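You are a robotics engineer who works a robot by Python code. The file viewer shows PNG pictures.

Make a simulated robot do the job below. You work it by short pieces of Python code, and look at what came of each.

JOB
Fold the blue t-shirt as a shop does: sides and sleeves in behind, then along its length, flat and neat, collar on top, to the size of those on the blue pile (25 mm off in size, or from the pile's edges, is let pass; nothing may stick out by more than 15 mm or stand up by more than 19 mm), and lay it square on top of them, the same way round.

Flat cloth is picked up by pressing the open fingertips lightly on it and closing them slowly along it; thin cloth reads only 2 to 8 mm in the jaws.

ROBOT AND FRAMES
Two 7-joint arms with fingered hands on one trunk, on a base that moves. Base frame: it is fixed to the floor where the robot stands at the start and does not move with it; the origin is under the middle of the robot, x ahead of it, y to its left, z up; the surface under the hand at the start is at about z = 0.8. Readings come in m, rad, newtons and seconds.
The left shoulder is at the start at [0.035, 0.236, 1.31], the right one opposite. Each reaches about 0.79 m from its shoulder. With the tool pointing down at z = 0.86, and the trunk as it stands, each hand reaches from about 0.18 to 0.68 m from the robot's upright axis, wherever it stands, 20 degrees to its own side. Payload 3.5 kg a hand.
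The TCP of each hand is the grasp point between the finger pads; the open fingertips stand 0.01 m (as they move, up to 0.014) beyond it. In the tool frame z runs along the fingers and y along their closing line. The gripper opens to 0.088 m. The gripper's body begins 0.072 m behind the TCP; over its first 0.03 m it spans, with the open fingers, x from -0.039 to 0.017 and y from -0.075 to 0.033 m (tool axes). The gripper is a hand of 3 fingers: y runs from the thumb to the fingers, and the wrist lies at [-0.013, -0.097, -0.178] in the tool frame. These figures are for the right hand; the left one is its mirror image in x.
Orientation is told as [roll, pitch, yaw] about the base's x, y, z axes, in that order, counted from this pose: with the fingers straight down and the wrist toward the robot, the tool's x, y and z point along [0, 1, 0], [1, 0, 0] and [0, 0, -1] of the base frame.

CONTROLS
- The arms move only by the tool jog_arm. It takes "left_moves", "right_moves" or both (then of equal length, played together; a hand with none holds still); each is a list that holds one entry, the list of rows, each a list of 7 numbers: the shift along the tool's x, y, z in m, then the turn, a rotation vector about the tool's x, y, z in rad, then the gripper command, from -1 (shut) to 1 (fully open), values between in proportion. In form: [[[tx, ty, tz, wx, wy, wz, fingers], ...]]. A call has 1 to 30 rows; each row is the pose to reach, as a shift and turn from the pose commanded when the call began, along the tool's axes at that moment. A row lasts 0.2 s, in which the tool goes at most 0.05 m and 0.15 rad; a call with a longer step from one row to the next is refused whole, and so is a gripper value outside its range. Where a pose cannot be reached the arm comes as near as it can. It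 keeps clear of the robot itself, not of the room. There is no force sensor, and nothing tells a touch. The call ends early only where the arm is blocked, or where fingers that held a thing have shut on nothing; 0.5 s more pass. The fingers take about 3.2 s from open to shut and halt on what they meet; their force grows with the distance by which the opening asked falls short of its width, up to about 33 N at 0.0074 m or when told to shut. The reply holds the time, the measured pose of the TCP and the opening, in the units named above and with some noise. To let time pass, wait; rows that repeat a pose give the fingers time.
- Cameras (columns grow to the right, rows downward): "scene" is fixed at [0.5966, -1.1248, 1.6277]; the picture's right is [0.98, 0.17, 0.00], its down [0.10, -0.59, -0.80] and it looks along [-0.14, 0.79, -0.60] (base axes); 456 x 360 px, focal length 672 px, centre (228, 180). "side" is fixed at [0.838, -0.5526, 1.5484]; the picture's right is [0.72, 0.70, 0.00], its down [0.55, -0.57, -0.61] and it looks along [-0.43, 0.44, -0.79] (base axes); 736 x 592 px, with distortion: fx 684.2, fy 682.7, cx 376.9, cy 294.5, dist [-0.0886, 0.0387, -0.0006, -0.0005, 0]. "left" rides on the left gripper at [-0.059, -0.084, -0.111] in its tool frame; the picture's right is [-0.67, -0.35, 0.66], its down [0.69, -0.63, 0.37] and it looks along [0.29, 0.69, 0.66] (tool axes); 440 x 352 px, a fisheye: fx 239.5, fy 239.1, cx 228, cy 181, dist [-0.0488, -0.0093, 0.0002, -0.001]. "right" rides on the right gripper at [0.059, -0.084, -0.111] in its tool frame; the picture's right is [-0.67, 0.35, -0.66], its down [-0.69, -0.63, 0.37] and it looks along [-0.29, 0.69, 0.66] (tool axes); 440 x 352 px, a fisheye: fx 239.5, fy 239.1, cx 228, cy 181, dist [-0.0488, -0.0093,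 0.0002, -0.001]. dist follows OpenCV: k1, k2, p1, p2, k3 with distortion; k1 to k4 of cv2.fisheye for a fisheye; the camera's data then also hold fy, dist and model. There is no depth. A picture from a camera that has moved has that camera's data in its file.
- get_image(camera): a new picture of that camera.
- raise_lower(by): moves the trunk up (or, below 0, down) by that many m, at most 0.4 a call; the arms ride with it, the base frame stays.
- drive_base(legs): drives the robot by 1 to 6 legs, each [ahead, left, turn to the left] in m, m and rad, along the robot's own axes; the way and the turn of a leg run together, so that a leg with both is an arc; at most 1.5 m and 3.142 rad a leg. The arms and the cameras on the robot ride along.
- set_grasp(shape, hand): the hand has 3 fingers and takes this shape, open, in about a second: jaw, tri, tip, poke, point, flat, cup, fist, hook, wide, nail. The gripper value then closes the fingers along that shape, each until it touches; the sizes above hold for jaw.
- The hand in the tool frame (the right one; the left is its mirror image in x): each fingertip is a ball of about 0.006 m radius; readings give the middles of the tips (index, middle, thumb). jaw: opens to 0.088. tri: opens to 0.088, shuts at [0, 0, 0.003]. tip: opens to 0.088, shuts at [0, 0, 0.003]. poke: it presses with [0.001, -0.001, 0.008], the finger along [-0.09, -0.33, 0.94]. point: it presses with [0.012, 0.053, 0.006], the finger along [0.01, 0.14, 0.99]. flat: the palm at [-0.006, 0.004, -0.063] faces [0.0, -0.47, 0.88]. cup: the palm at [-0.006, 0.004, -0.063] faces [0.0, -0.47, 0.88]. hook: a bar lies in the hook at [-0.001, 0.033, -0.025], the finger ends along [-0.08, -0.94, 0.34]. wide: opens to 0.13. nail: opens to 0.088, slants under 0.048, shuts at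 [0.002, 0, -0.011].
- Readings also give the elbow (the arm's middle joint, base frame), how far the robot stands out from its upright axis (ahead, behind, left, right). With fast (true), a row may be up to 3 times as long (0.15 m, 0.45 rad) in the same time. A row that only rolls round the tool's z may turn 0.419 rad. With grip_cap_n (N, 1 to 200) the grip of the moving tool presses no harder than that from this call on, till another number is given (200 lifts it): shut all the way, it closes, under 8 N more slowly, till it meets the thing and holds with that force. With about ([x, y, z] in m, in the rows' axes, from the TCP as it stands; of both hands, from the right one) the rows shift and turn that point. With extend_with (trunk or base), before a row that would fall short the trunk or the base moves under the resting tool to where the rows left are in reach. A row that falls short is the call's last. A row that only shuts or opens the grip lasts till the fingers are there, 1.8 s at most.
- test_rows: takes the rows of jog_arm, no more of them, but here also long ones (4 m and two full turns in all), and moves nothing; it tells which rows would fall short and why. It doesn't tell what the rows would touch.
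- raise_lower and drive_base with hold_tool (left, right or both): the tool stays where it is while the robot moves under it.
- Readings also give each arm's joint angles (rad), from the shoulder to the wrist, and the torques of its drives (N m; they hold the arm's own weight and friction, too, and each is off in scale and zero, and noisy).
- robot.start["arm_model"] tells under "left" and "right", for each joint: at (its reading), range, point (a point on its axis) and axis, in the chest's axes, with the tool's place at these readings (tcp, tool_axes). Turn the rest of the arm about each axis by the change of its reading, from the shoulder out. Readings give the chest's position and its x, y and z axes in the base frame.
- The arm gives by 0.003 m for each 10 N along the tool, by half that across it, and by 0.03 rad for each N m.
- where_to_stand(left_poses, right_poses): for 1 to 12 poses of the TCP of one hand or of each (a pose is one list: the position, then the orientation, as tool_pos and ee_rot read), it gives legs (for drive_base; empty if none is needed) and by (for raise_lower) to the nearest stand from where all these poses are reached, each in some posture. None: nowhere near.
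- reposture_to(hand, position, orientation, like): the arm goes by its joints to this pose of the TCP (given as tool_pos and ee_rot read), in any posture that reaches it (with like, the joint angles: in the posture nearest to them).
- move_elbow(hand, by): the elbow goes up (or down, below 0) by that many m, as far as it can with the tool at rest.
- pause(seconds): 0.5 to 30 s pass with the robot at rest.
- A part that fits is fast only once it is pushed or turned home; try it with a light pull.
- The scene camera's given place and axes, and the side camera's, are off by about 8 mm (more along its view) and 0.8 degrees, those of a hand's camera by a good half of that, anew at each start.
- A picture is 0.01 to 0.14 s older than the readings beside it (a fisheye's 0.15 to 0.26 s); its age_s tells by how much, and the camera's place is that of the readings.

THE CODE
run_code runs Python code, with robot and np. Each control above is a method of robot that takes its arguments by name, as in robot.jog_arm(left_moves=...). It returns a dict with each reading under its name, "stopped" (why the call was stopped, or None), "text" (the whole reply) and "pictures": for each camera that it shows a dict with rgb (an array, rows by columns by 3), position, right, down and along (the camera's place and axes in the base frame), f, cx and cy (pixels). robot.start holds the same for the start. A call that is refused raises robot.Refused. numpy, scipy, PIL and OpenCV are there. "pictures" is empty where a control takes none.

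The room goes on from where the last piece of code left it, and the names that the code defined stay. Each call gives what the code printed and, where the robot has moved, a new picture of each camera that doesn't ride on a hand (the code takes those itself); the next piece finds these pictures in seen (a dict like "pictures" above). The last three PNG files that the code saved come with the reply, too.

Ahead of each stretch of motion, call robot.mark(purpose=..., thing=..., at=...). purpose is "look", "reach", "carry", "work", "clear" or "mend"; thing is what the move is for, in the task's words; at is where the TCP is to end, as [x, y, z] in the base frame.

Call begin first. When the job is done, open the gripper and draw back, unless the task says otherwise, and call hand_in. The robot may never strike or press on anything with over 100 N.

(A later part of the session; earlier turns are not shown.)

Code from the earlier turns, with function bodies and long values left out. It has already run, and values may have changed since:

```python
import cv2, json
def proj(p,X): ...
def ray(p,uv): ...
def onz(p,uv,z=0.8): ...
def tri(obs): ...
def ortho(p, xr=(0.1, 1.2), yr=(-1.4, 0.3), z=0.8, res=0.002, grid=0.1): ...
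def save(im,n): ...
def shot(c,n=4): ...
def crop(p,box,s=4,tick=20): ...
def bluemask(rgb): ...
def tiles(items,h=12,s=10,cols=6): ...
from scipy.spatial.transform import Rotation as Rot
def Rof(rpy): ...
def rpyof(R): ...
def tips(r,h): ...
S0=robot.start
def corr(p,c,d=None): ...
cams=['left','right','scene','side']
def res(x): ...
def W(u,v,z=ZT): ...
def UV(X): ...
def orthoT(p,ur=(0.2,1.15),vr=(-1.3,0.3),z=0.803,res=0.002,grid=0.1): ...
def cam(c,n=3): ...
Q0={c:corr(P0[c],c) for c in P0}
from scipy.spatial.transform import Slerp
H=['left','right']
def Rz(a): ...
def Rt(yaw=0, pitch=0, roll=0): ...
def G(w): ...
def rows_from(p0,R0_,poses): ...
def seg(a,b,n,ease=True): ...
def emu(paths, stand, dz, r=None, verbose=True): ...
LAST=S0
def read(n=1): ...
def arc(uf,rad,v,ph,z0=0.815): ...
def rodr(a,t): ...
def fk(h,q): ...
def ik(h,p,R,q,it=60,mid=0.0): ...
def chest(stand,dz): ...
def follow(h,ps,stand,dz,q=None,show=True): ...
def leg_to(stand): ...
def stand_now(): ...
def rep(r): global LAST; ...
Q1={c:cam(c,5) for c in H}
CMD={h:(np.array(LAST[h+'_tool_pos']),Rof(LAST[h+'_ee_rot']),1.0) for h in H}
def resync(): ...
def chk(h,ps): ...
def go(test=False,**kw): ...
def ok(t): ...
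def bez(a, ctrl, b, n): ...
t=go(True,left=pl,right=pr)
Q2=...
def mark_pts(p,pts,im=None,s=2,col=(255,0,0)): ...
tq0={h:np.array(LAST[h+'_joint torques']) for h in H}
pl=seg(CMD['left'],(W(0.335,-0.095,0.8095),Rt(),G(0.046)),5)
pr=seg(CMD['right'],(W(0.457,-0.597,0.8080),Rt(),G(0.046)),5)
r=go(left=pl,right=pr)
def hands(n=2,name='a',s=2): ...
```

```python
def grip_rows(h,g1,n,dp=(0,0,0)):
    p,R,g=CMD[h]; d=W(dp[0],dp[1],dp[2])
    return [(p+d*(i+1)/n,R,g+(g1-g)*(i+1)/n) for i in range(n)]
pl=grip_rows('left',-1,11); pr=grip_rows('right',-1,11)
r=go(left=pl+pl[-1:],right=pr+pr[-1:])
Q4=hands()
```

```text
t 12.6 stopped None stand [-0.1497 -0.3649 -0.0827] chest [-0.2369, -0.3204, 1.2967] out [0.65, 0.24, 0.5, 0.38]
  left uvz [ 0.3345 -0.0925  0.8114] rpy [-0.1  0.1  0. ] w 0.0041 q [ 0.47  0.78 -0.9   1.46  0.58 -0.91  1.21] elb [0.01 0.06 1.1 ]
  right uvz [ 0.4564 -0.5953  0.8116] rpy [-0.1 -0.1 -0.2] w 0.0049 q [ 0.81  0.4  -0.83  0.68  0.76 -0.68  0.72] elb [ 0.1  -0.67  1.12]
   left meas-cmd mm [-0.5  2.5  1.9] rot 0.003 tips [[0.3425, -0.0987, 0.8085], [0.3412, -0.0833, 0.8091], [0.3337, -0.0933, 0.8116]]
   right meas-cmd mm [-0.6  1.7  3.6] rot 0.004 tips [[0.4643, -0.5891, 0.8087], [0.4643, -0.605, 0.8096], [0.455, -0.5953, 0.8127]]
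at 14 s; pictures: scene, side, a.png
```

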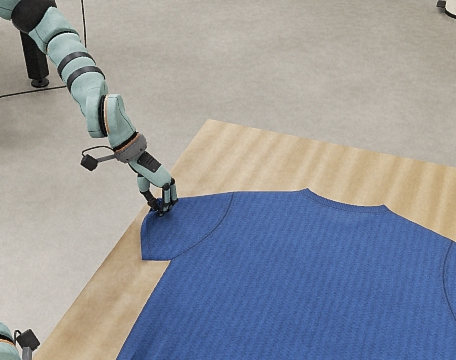

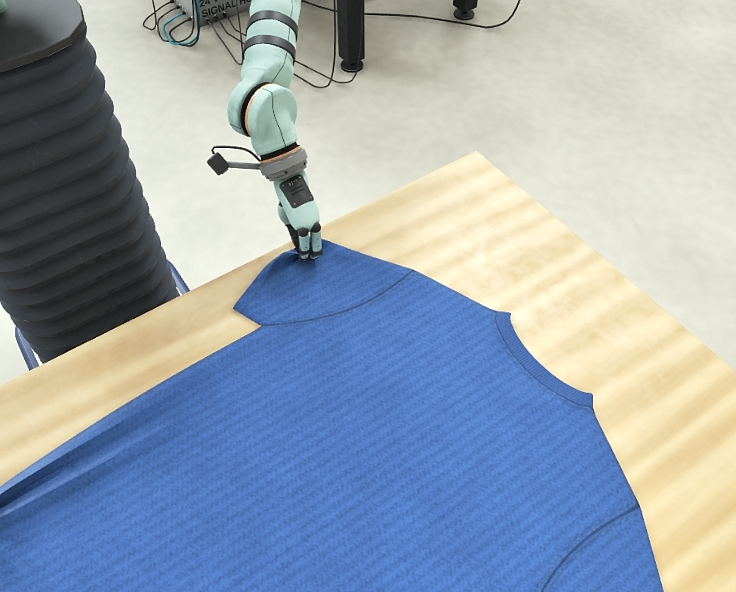

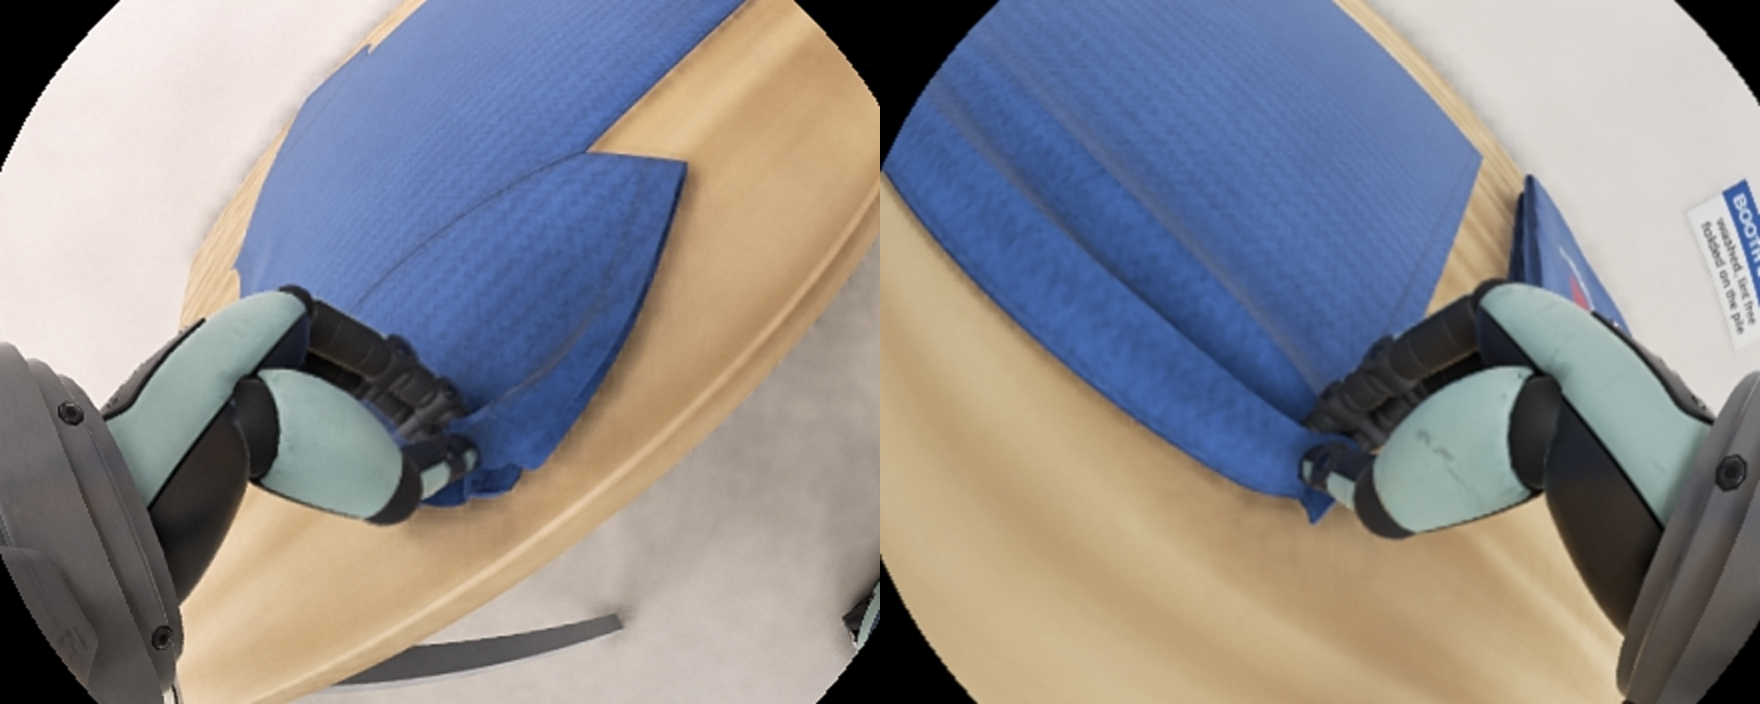

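```python
robot.mark(purpose='work',thing='blue t-shirt: draw it nearer by the near sleeve and hem corner',at=W(0.135,-0.094,0.825).tolist())
pl=bez(CMD['left'],[W(0.33,-0.095,0.828),W(0.28,-0.094,0.825)],(W(0.135,-0.094,0.825),Rt(),-1),14)
pr=bez(CMD['right'],[W(0.452,-0.597,0.826),W(0.40,-0.598,0.823)],(W(0.257,-0.598,0.823),Rt(),-1),14)
t=go(True,left=pl,right=pr)
if ok(t):
    r=go(left=pl,right=pr)
    Q5=hands(); Q5.update({c:cam(c,2) for c in ['scene','side']})
    save(np.vstack([np.hstack([orthoT(Q5[c],(0.05,1.0),(-0.8,0.2)) for c in cs]) for cs in (H,['scene','side'])]),'b')
```

```text
{'left': (np.float64(0.0182), 0.0), 'right': (np.float64(0.0182), 0.0)} every row is in reach
t 17.1 stopped None stand [-0.1497 -0.3649 -0.0827] chest [-0.2382, -0.3206, 1.2968] out [0.45, 0.24, 0.56, 0.5]
  left uvz [ 0.1345 -0.0922  0.8262] rpy [-0.1  0.2  0. ] w 0.0026 q [-0.06  1.   -0.83  2.1   0.23 -1.11  1.53] elb [-0.13  0.12  1.12]
  right uvz [ 0.256  -0.5967  0.8255] rpy [-0.1 -0.1 -0.3] w 0.0023 q [ 0.22  0.74 -0.75  1.79  0.46 -1.15  1.27] elb [-0.06 -0.79  1.07]
   left meas-cmd mm [-0.5  1.8  1.2] rot 0.004 tips [[0.1424, -0.0989, 0.8225], [0.1412, -0.0863, 0.8241], [0.1343, -0.0947, 0.8263]]
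   right meas-cmd mm [-1.   1.3  2.5] rot 0.005 tips [[0.2639, -0.5905, 0.8226], [0.264, -0.6057, 0.8219], [0.2548, -0.5966, 0.8256]]
at 17 s; pictures: scene, side, a.png, b.png
```

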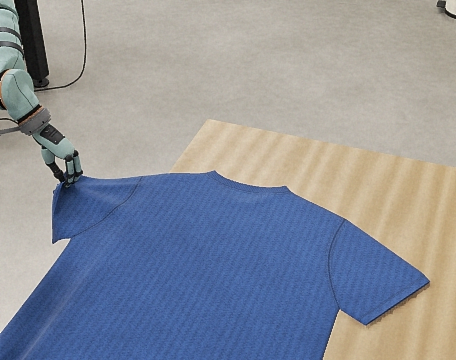

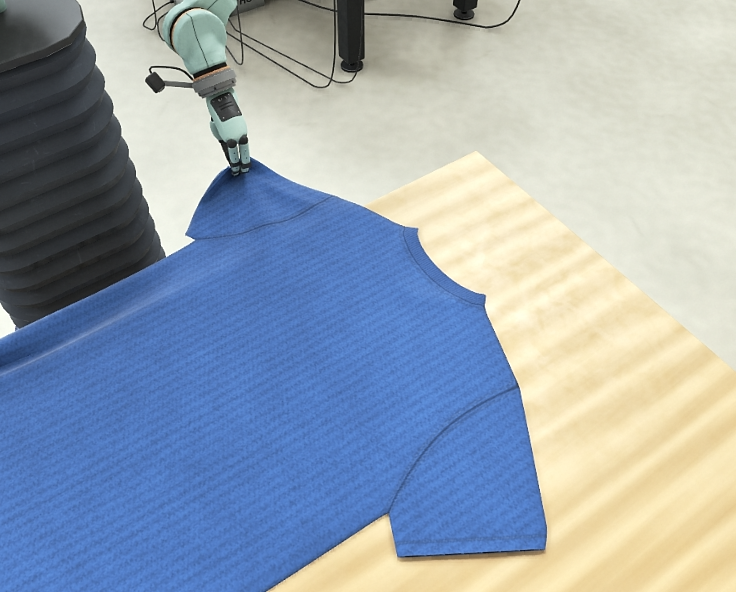

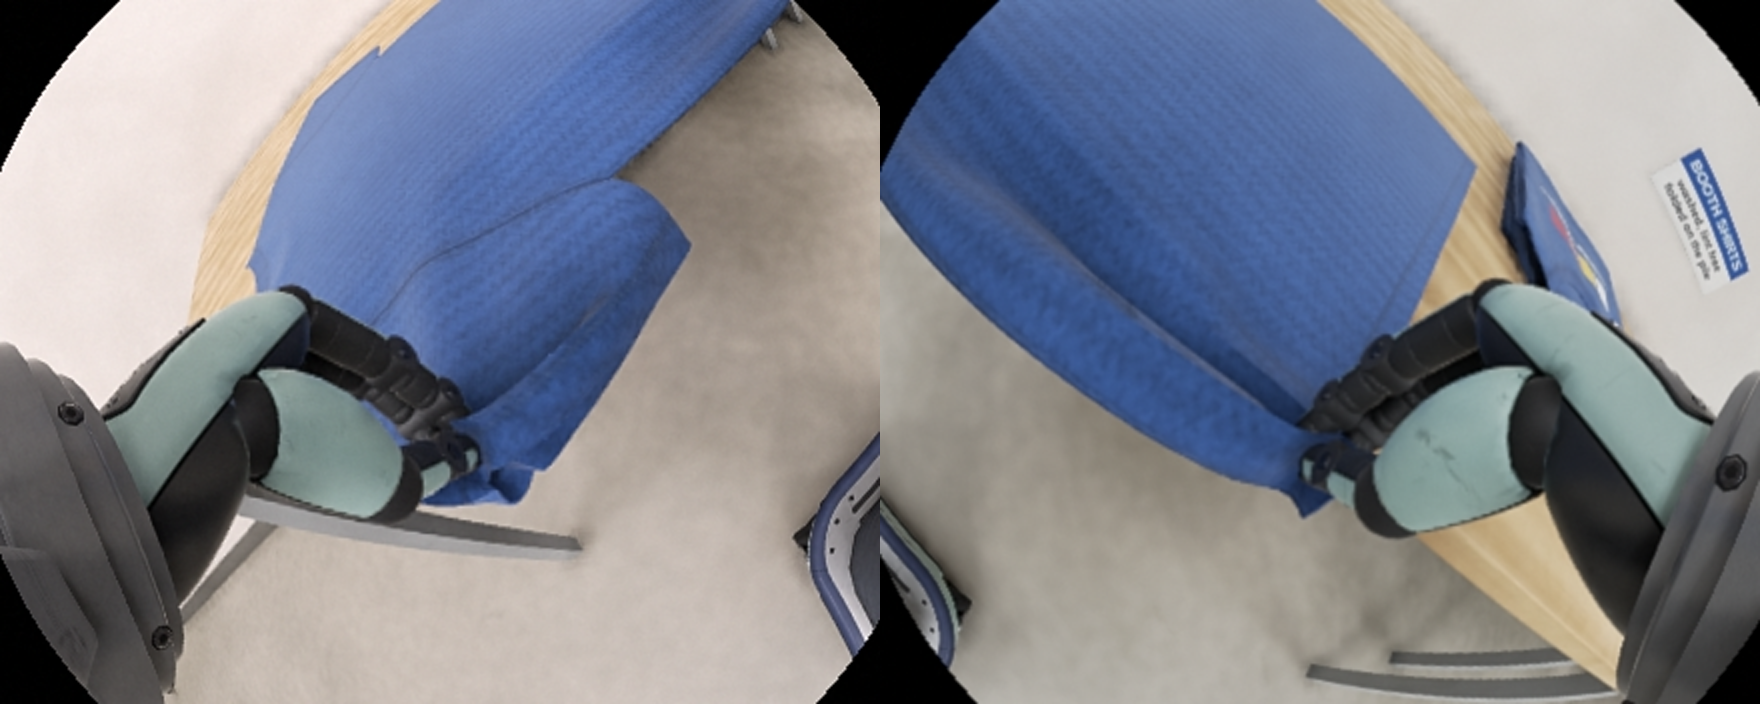

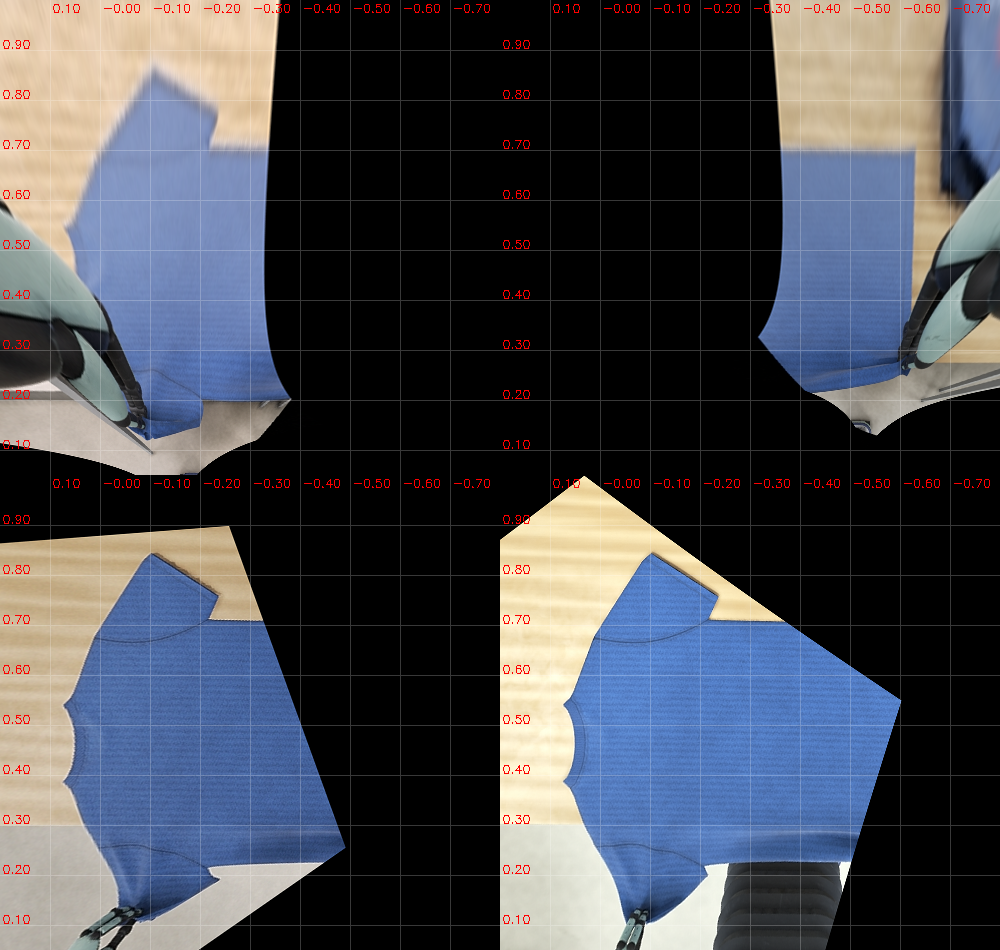

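```python
print('left foot',UV(onz(Q5['left'],[(290,273),(200,265),(135,255)],0.02)).round(3))
X,e=tri([(Q5['left'],(290,273)),(Q2['left'],(313,311)),(Q1['left'],(284,335))]); print(UV(X).round(3),e)
print('right feet',UV(onz(Q5['right'],[(215,336),(256,329),(330,345)],0.02)).round(3), UV(onz(Q1['right'],[(166,298),(300,300)],0.02)).round(3))
for z in (0.05,0.15,0.25):
    print(z,'base L',UV(onz(Q5['left'],[(397,270),(405,262),(430,325),(438,220)],z)).round(3).tolist())
    print(z,'base R',UV(onz(Q5['right'],[(45,302),(35,310),(2,250)],z)).round(3).tolist())
# trunk outline hypotheses drawn into the start pictures
def ring(stand_xyh,a,b,z,rad=0.05):
    pts=[]
    for cx,cy,a0 in [(a-rad,b-rad,0),(-a+rad,b-rad,90),(-a+rad,-b+rad,180),(a-rad,-b+rad,270)]:
        for t in np.radians(np.linspace(a0,a0+90,6)): pts.append([cx+rad*np.cos(t),cy+rad*np.sin(t),z])
    return np.array(pts)@Rz(stand_xyh[2]).T+[stand_xyh[0],stand_xyh[1],0]
ims=[]
for c in ['scene','side']:
    im=cv2.resize(Q0[c]['rgb'],None,fx=2,fy=2,interpolation=cv2.INTER_CUBIC)
    for z,col in [(1.05,(255,0,0)),(0.79,(255,255,0))]:
        U=(proj(Q0[c],ring(S0['robot x, y, heading'],0.17,0.16,z))+0.5)*2
        cv2.polylines(im,[U.astype(np.int32)],True,col,1)
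    ims.append(im[:700,:800])
save(np.hstack(ims),'a')
```

```text
left foot [[0.341 0.19  0.02 ]
 [0.676 0.63  0.02 ]
 [1.156 1.284 0.02 ]]
[ 0.347  0.199 -0.003] [array([0.2, 0.2]), array([-0.3, -1. ]), array([0.1, 0.6])]
right feet [[ 0.34  -1.26   0.02 ]
 [ 0.48  -1.507  0.02 ]
 [ 0.621 -2.509  0.02 ]] [[ 0.335 -1.258  0.02 ]
 [ 0.844 -2.31   0.02 ]]
0.05 base L [[0.062, -0.169, 0.05], [0.063, -0.209, 0.05], [-0.227, -0.171, 0.05], [0.078, -0.403, 0.05]]
0.05 base R [[0.056, -0.55, 0.05], [-0.002, -0.533, 0.05], [0.075, -0.314, 0.05]]
0.15 base L [[0.061, -0.168, 0.15], [0.062, -0.203, 0.15], [-0.196, -0.17, 0.15], [0.075, -0.376, 0.15]]
0.15 base R [[0.07, -0.548, 0.15], [0.018, -0.533, 0.15], [0.086, -0.339, 0.15]]
0.25 base L [[0.059, -0.166, 0.25], [0.06, -0.197, 0.25], [-0.165, -0.168, 0.25], [0.071, -0.348, 0.25]]
0.25 base R [[0.083, -0.547, 0.25], [0.038, -0.534, 0.25], [0.097, -0.364, 0.25]]
at 17 s; pictures: a.png
```

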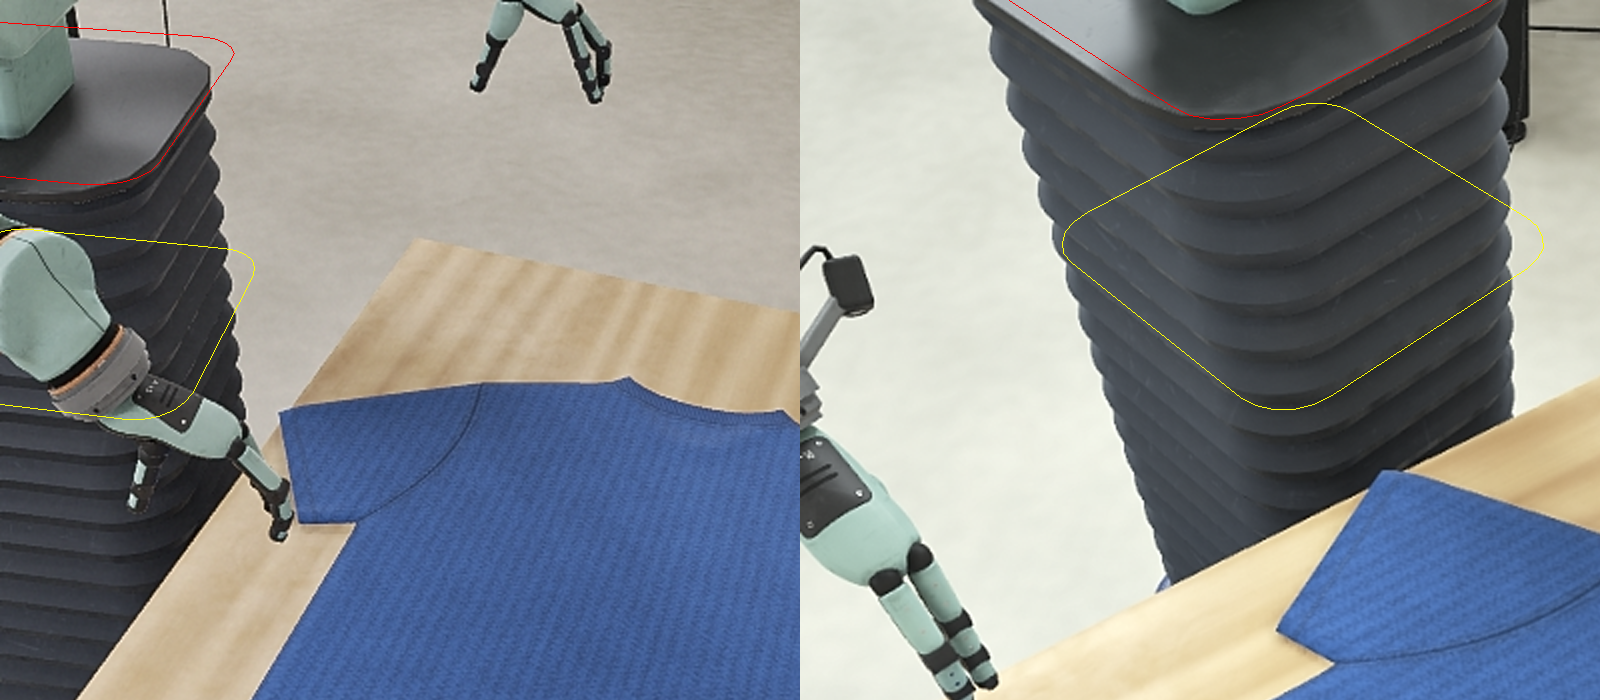

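```python
def ell(uf,a,b,v,ph,z0=0.803): return W(uf-a*np.cos(np.radians(ph)),v,z0+b*np.sin(np.radians(ph)))
def ease(t): return 0.5*t+0.5*(3*t*t-2*t**3)
n=14; pl=[];pr=[]
for i in range(1,n+1):
    t=ease(i/n); phl=7+t*(108-7); phr=17+t*(108-17); pit=18*max(0,(t-0.3)/0.7)
    pl.append((ell(0.327,0.193-0.012*t,0.18,-0.094-0.004*t,phl),Rt(0,pit),-1))
    pr.append((ell(0.3145,0.06,0.07,-0.598-0.003*t,phr),Rt(0,pit),-1))
st=(0.095,-0.36,0)
endL=(W(0.51,-0.1,0.835),Rt(0,45),-1); endR=(W(0.375,-0.603,0.835),Rt(0,45),-1)
ql,_=follow('left',pl[3::5]+pl[-1:],stand_now(),0); qr,_=follow('right',pr[3::5]+pr[-1:],stand_now(),0)
for s_ in [(-0.05,-0.36,0),(0.03,-0.36,0),st]:
    ql,_=follow('left',pl[-1:],s_,0,ql); qr,_=follow('right',pr[-1:],s_,0,qr)
follow('left',[endL],st,0,ql); follow('right',[endR],st,0,qr)
robot.mark(purpose='work',thing='blue t-shirt: fold the near side and sleeve in',at=W(0.51,-0.1,0.835).tolist())
t=go(True,left=pl,right=pr)
def look(ur=(0.2,0.9),vr=(-0.75,0.2),n=2,z=0.803,res=0.0015):
    Q=hands(n); Q.update({c:cam(c,n) for c in ['scene','side']})
    save(np.vstack([np.hstack([orthoT(Q[c],ur,vr,z,res) for c in cs]) for cs in (H,['scene','side'])]),'b'); return Q
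if ok(t):
    r=go(left=pl,right=pr); Q6=look()
```

```text
left (np.float64(-0.14965208623283074), np.float64(-0.3648734206353779), np.float64(-0.08268848485630963)) 0 err mm [0, 0, 0, 0] elbow zmin 1.15 q [ 0.84  0.83 -0.78  1.4   1.41 -1.56  1.06]
right (np.float64(-0.14965208623283074), np.float64(-0.3648734206353779), np.float64(-0.08268848485630963)) 0 err mm [0, 0, 0, 0] elbow zmin 1.08 q [ 0.61  0.67 -0.74  1.44  1.1  -1.45  1.08]
left (-0.05, -0.36, 0) 0 err mm [0] elbow zmin 1.18 q [ 0.65  1.04 -0.78  1.88  1.4  -1.61  1.34]
right (-0.05, -0.36, 0) 0 err mm [0] elbow zmin 1.1 q [ 0.37  0.83 -0.74  1.86  1.04 -1.53  1.3 ]
left (0.03, -0.36, 0) 0 err mm [0] elbow zmin 1.2 q [ 0.49  1.18 -0.77  2.19  1.34 -1.61  1.51]
right (0.03, -0.36, 0) 0 err mm [0] elbow zmin 1.11 q [ 0.18  0.93 -0.76  2.12  0.94 -1.57  1.44]
left (0.095, -0.36, 0) 0 err mm [0] elbow zmin 1.21 q [ 0.35  1.29 -0.76  2.41  1.25 -1.6   1.63]
right (0.095, -0.36, 0) 0 err mm [0] elbow zmin 1.12 q [ 0.02  0.99 -0.78  2.29  0.81 -1.57  1.52]
left (0.095, -0.36, 0) 0 err mm [0] elbow zmin 1.13 q [ 0.73  0.69 -0.95  1.16  1.61 -1.66  1.  ]
right (0.095, -0.36, 0) 0 err mm [0] elbow zmin 1.1 q [ 0.37  0.84 -0.85  1.78  1.47 -1.78  1.36]
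{'left': (np.float64(0.0295), 0.04), 'right': (np.float64(0.0089), 0.04)} every row is in reach
t 20.5 stopped None stand [-0.1497 -0.3649 -0.0827] chest [-0.2357, -0.3213, 1.2972] out [0.59, 0.24, 0.49, 0.47]
  left uvz [ 0.3828 -0.0963  0.9751] rpy [-0. 18.  0.] w 0.0026 q [ 0.83  0.83 -0.76  1.43  1.4  -1.59  1.09] elb [0.09 0.06 1.18]
  right uvz [ 0.3326 -0.5993  0.8716] rpy [-0.1 18.1  0.1] w 0.0 q [ 0.59  0.68 -0.72  1.46  1.11 -1.47  1.07] elb [ 0.05 -0.76  1.11]
   left meas-cmd mm [-0.1  1.7  0.9] rot 0.001 tips [[0.3892, -0.103, 0.9691], [0.3882, -0.0897, 0.9704], [0.3827, -0.0988, 0.9753]]
   right meas-cmd mm [-0.5  1.7  2. ] rot 0.004 tips [[0.3374, -0.5934, 0.8656], [0.3375, -0.6112, 0.8659], [0.3332, -0.6017, 0.8712]]
at 21 s; pictures: scene, side, a.png, b.png
```

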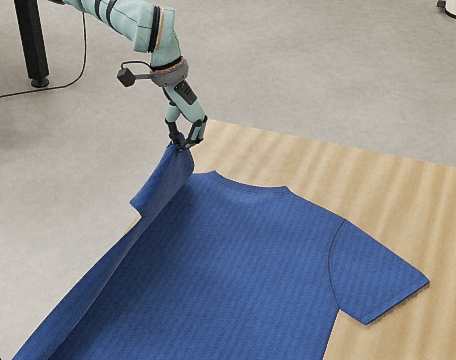

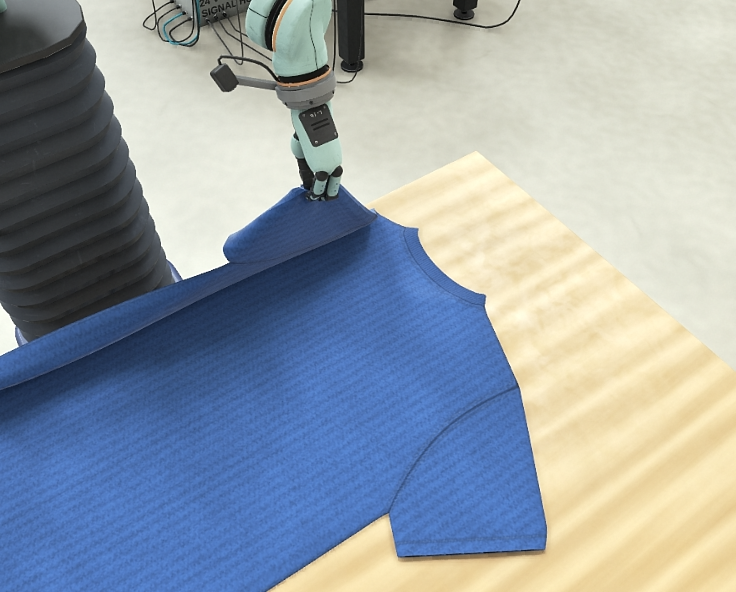

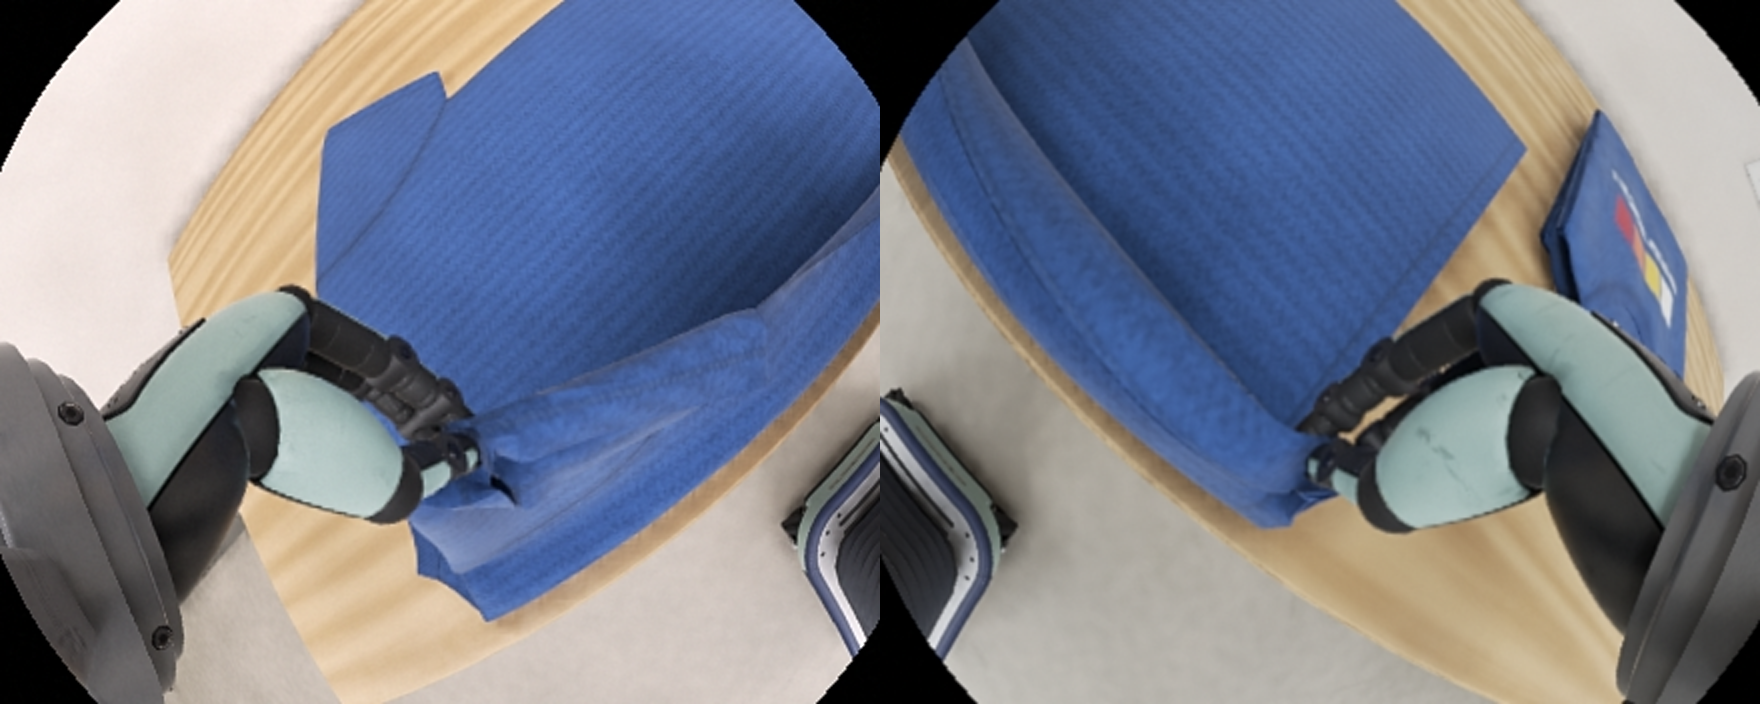

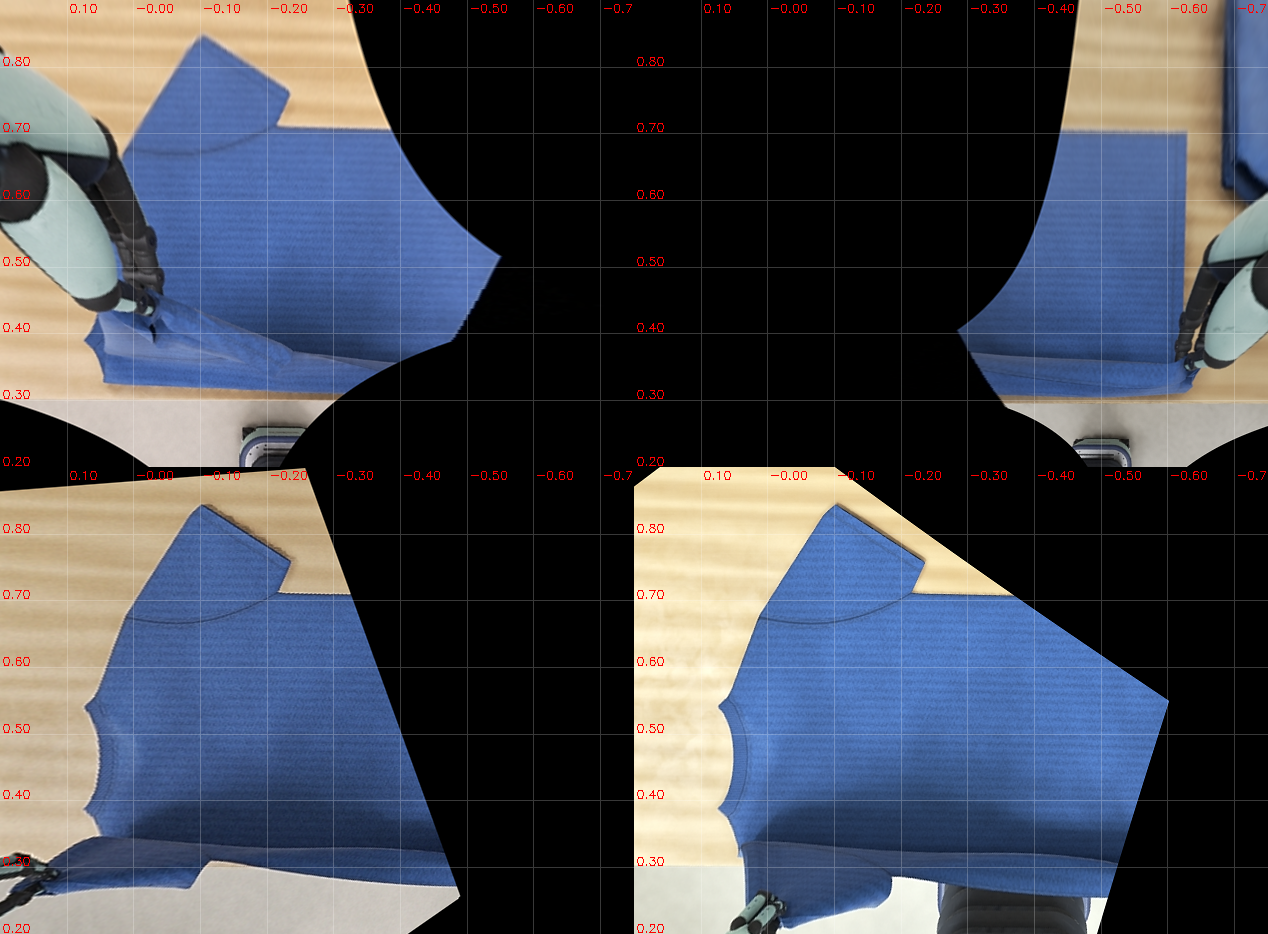

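```python
st=(0.095,-0.36,0)
pre={h:(np.array(LAST[h+'_tool_pos']),Rof(LAST[h+'_ee_rot'])) for h in H}
r=rep(robot.drive_base(legs=[leg_to(st)],hold_tool='both')); print(r['text'][:300])
resync()
Q7=look()
for pit in (45,55,65,75):
    follow('left',[(W(0.505,-0.1,0.84),Rt(0,pit),-1)],stand_now(),0); follow('right',[(W(0.37,-0.603,0.84),Rt(0,pit),-1)],stand_now(),0)
```

```text
t 26.8 stopped None stand [ 0.0911 -0.3539 -0.2546] chest [0.0029, -0.3627, 1.2963] out [0.34, 0.26, 0.58, 0.56]
  left uvz [ 0.3828 -0.0972  0.975 ] rpy [-0.1 18.2  0. ] w 0.0026 q [ 0.34  1.28 -0.74  2.42  1.27 -1.64  1.65] elb [0.2  0.16 1.21]
  right uvz [ 0.3314 -0.6006  0.872 ] rpy [-0.2 18.   0.1] w 0.0 q [-0.    1.   -0.75  2.3   0.83 -1.57  1.49] elb [ 0.12 -0.84  1.12]
time: 26.8
left_tool_pos: [0.3583, -0.1662, 0.975]
left_ee_rot: [-0.002, 0.318, -0.185]
left_gripper_width: 0.0026
left_shape: jaw
left_fingertips: [[-0.0067, 0.0079, 0.0037], [0.0066, 0.0065, 0.0028], [-0.0025, -0.0002, -0.0001]]
left_joint angles: [0.339, 1.276, -0.737, 2.423, 1.272, -1.639, 1.651
left (np.float64(0.09105102072083217), np.float64(-0.35387640727476394), np.float64(-0.25457582339555673)) 0 err mm [0] elbow zmin 1.13 q [ 0.71  0.69 -0.93  1.19  1.61 -1.69  1.04]
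right (np.float64(0.09105102072083217), np.float64(-0.35387640727476394), np.float64(-0.25457582339555673)) 0 err mm [0] elbow zmin 1.1 q [ 0.36  0.85 -0.83  1.79  1.49 -1.8   1.35]
left (np.float64(0.09105102072083217), np.float64(-0.35387640727476394), np.float64(-0.25457582339555673)) 0 err mm [0] elbow zmin 1.13 q [ 0.81  0.58 -0.96  0.91  1.77 -1.83  0.96]
right (np.float64(0.09105102072083217), np.float64(-0.35387640727476394), np.float64(-0.25457582339555673)) 0 err mm [0] elbow zmin 1.1 q [ 0.45  0.8  -0.87  1.63  1.69 -1.92  1.35]
left (np.float64(0.09105102072083217), np.float64(-0.35387640727476394), np.float64(-0.25457582339555673)) 0 err mm [0] elbow zmin 1.14 q [ 0.95  0.36 -1.    0.38  1.88 -1.92  0.76]
right (np.float64(0.09105102072083217), np.float64(-0.35387640727476394), np.float64(-0.25457582339555673)) 0 err mm [0] elbow zmin 1.1 q [ 0.54  0.74 -0.93  1.44  1.88 -2.04  1.33]
left (np.float64(0.09105102072083217), np.float64(-0.35387640727476394), np.float64(-0.25457582339555673)) 0 err mm [34] elbow zmin 1.14 q [ 0.9   0.3  -0.5   0.36  1.51 -2.22  0.86]
right (np.float64(0.09105102072083217), np.float64(-0.35387640727476394), np.float64(-0.25457582339555673)) 0 err mm [0] elbow zmin 1.1 q [ 0.62  0.66 -1.    1.22  2.07 -2.16  1.32]
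at 27 s; pictures: scene, side, a.png, b.png
```

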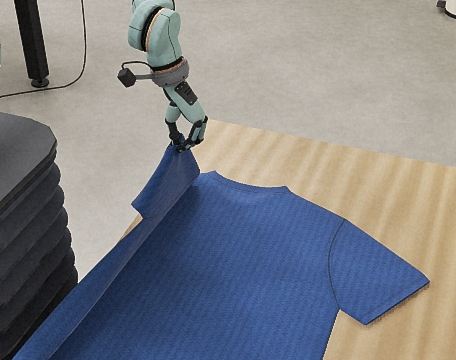

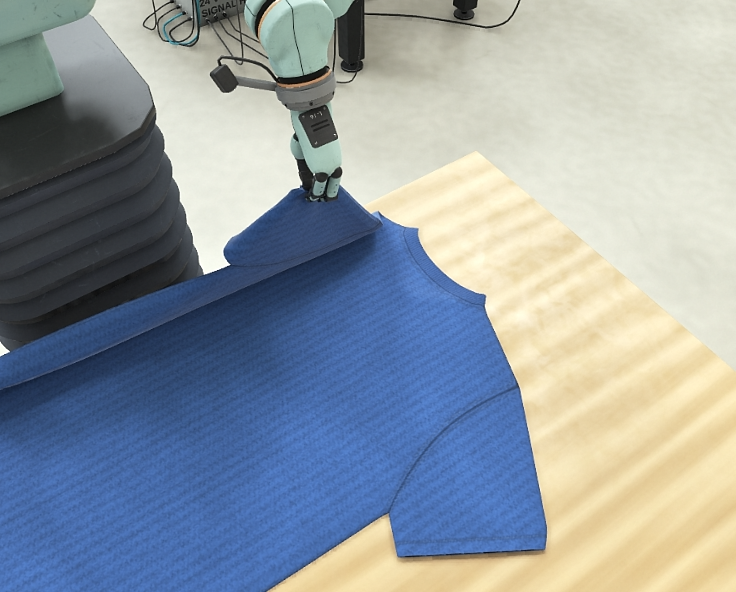

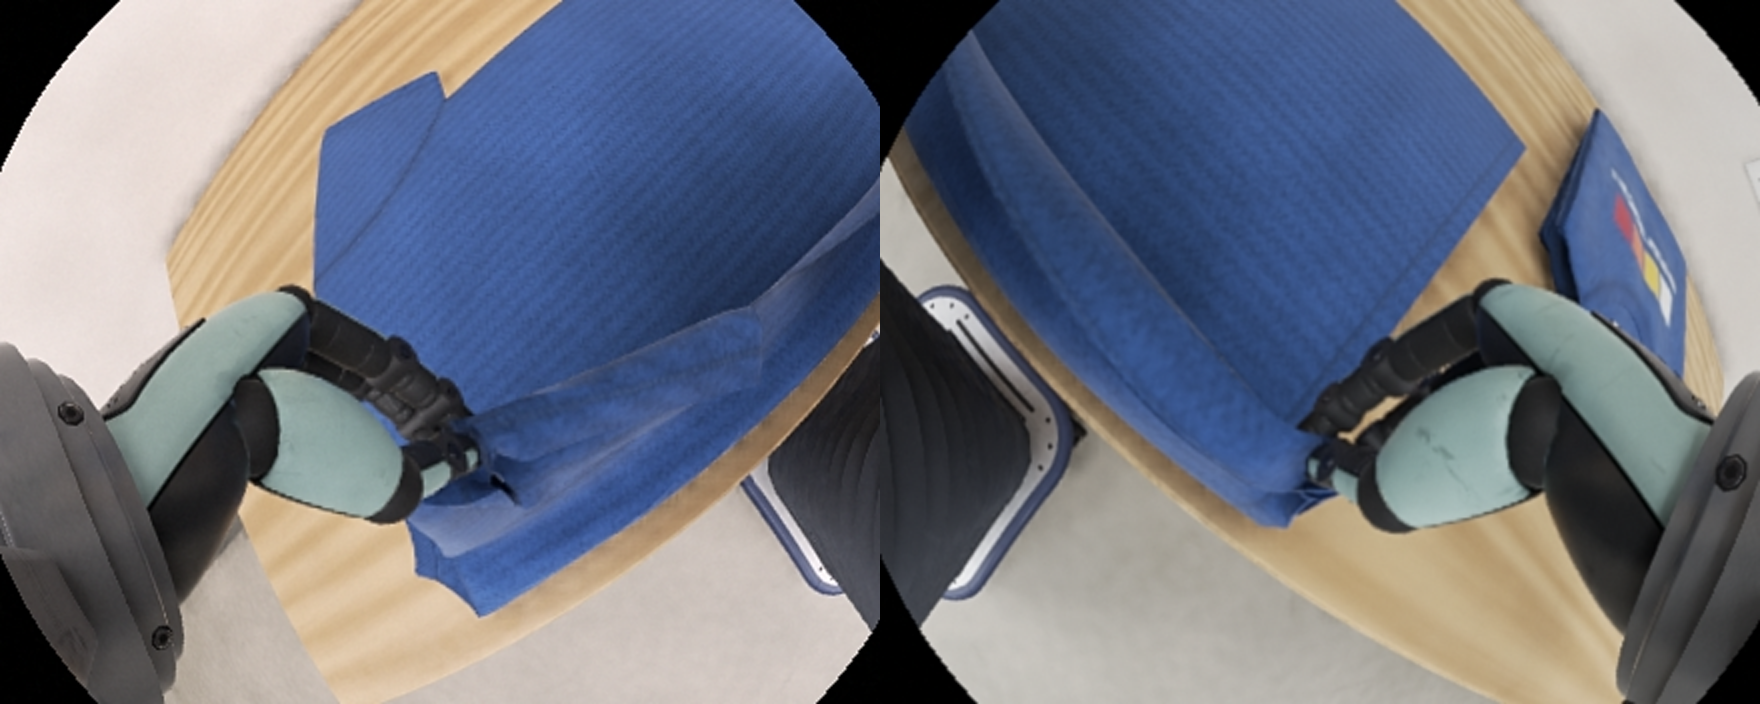

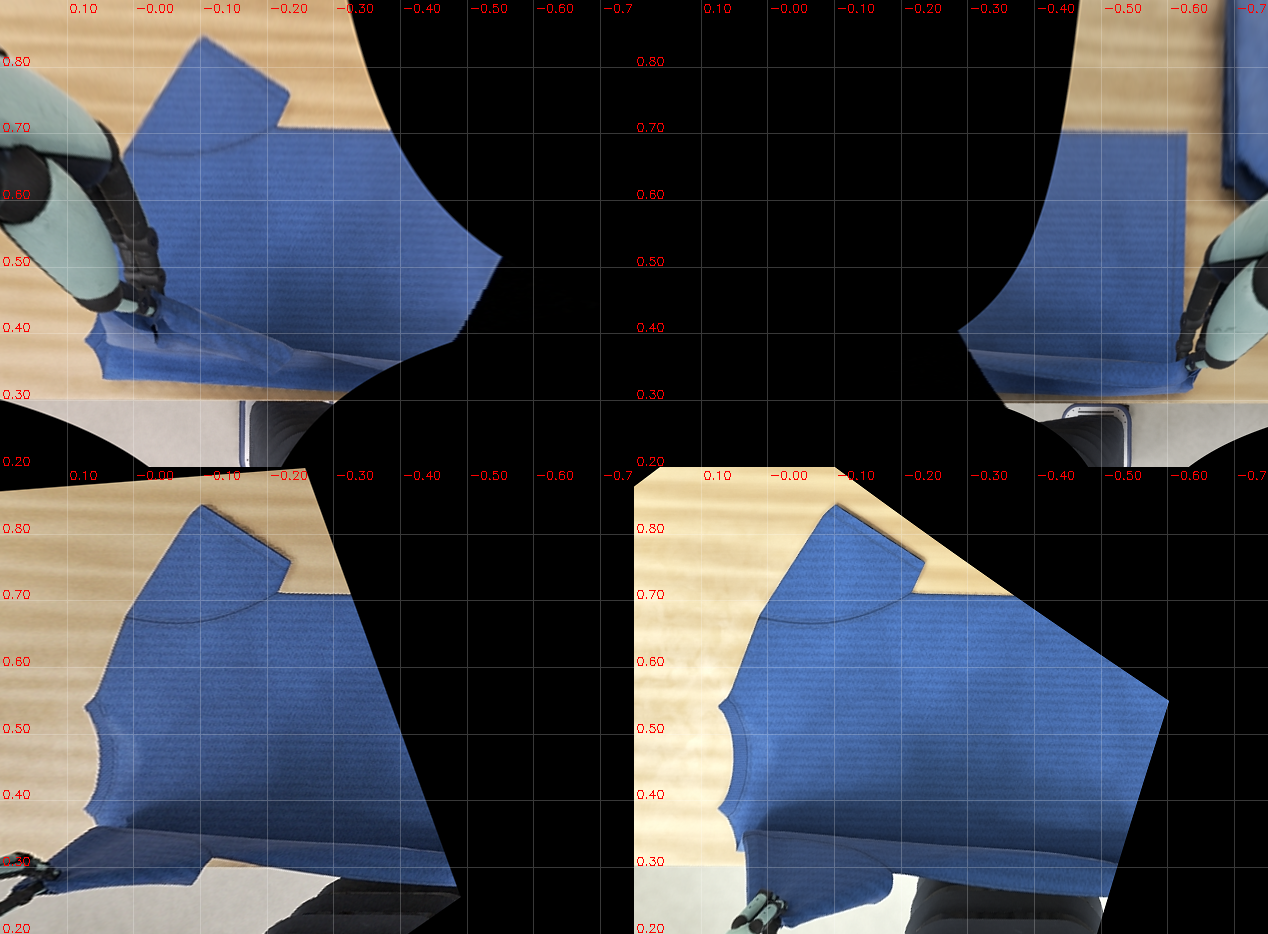

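```python
pl=bez(CMD['left'],[W(0.45,-0.099,0.93)],(W(0.497,-0.102,0.842),Rt(0,58),-1),12)
pr=bez(CMD['right'],[W(0.355,-0.602,0.862)],(W(0.367,-0.604,0.84),Rt(0,68),-1),12)
t=go(True,left=pl,right=pr)
if ok(t):
    r=go(left=pl,right=pr); Q8=look()
```

```text
{'left': (np.float64(0.0183), 0.072), 'right': (np.float64(0.0051), 0.09)} every row is in reach
t 30.7 stopped None stand [ 0.091  -0.3539 -0.2546] chest [0.005, -0.3634, 1.2963] out [0.56, 0.26, 0.43, 0.49]
  left uvz [ 0.4977 -0.1019  0.8417] rpy [-0.  58.1 -0.1] w 0.0026 q [ 0.8   0.59 -0.97  0.94  1.83 -1.89  1.01] elb [ 0.35 -0.    1.13]
  right uvz [ 0.3676 -0.6037  0.8393] rpy [-0.1 68.   0. ] w 0.0 q [ 0.55  0.74 -0.96  1.42  1.94 -2.06  1.35] elb [ 0.28 -0.77  1.11]
   left meas-cmd mm [ 0.7  0.1 -0.3] rot 0.002 tips [[0.4992, -0.1095, 0.8323], [0.4988, -0.0953, 0.8347], [0.498, -0.1047, 0.8415]]
   right meas-cmd mm [ 0.6  0.3 -0.7] rot 0.003 tips [[0.3668, -0.5984, 0.8306], [0.3679, -0.6156, 0.8315], [0.3693, -0.6054, 0.8384]]
at 31 s; pictures: scene, side, a.png, b.png
```

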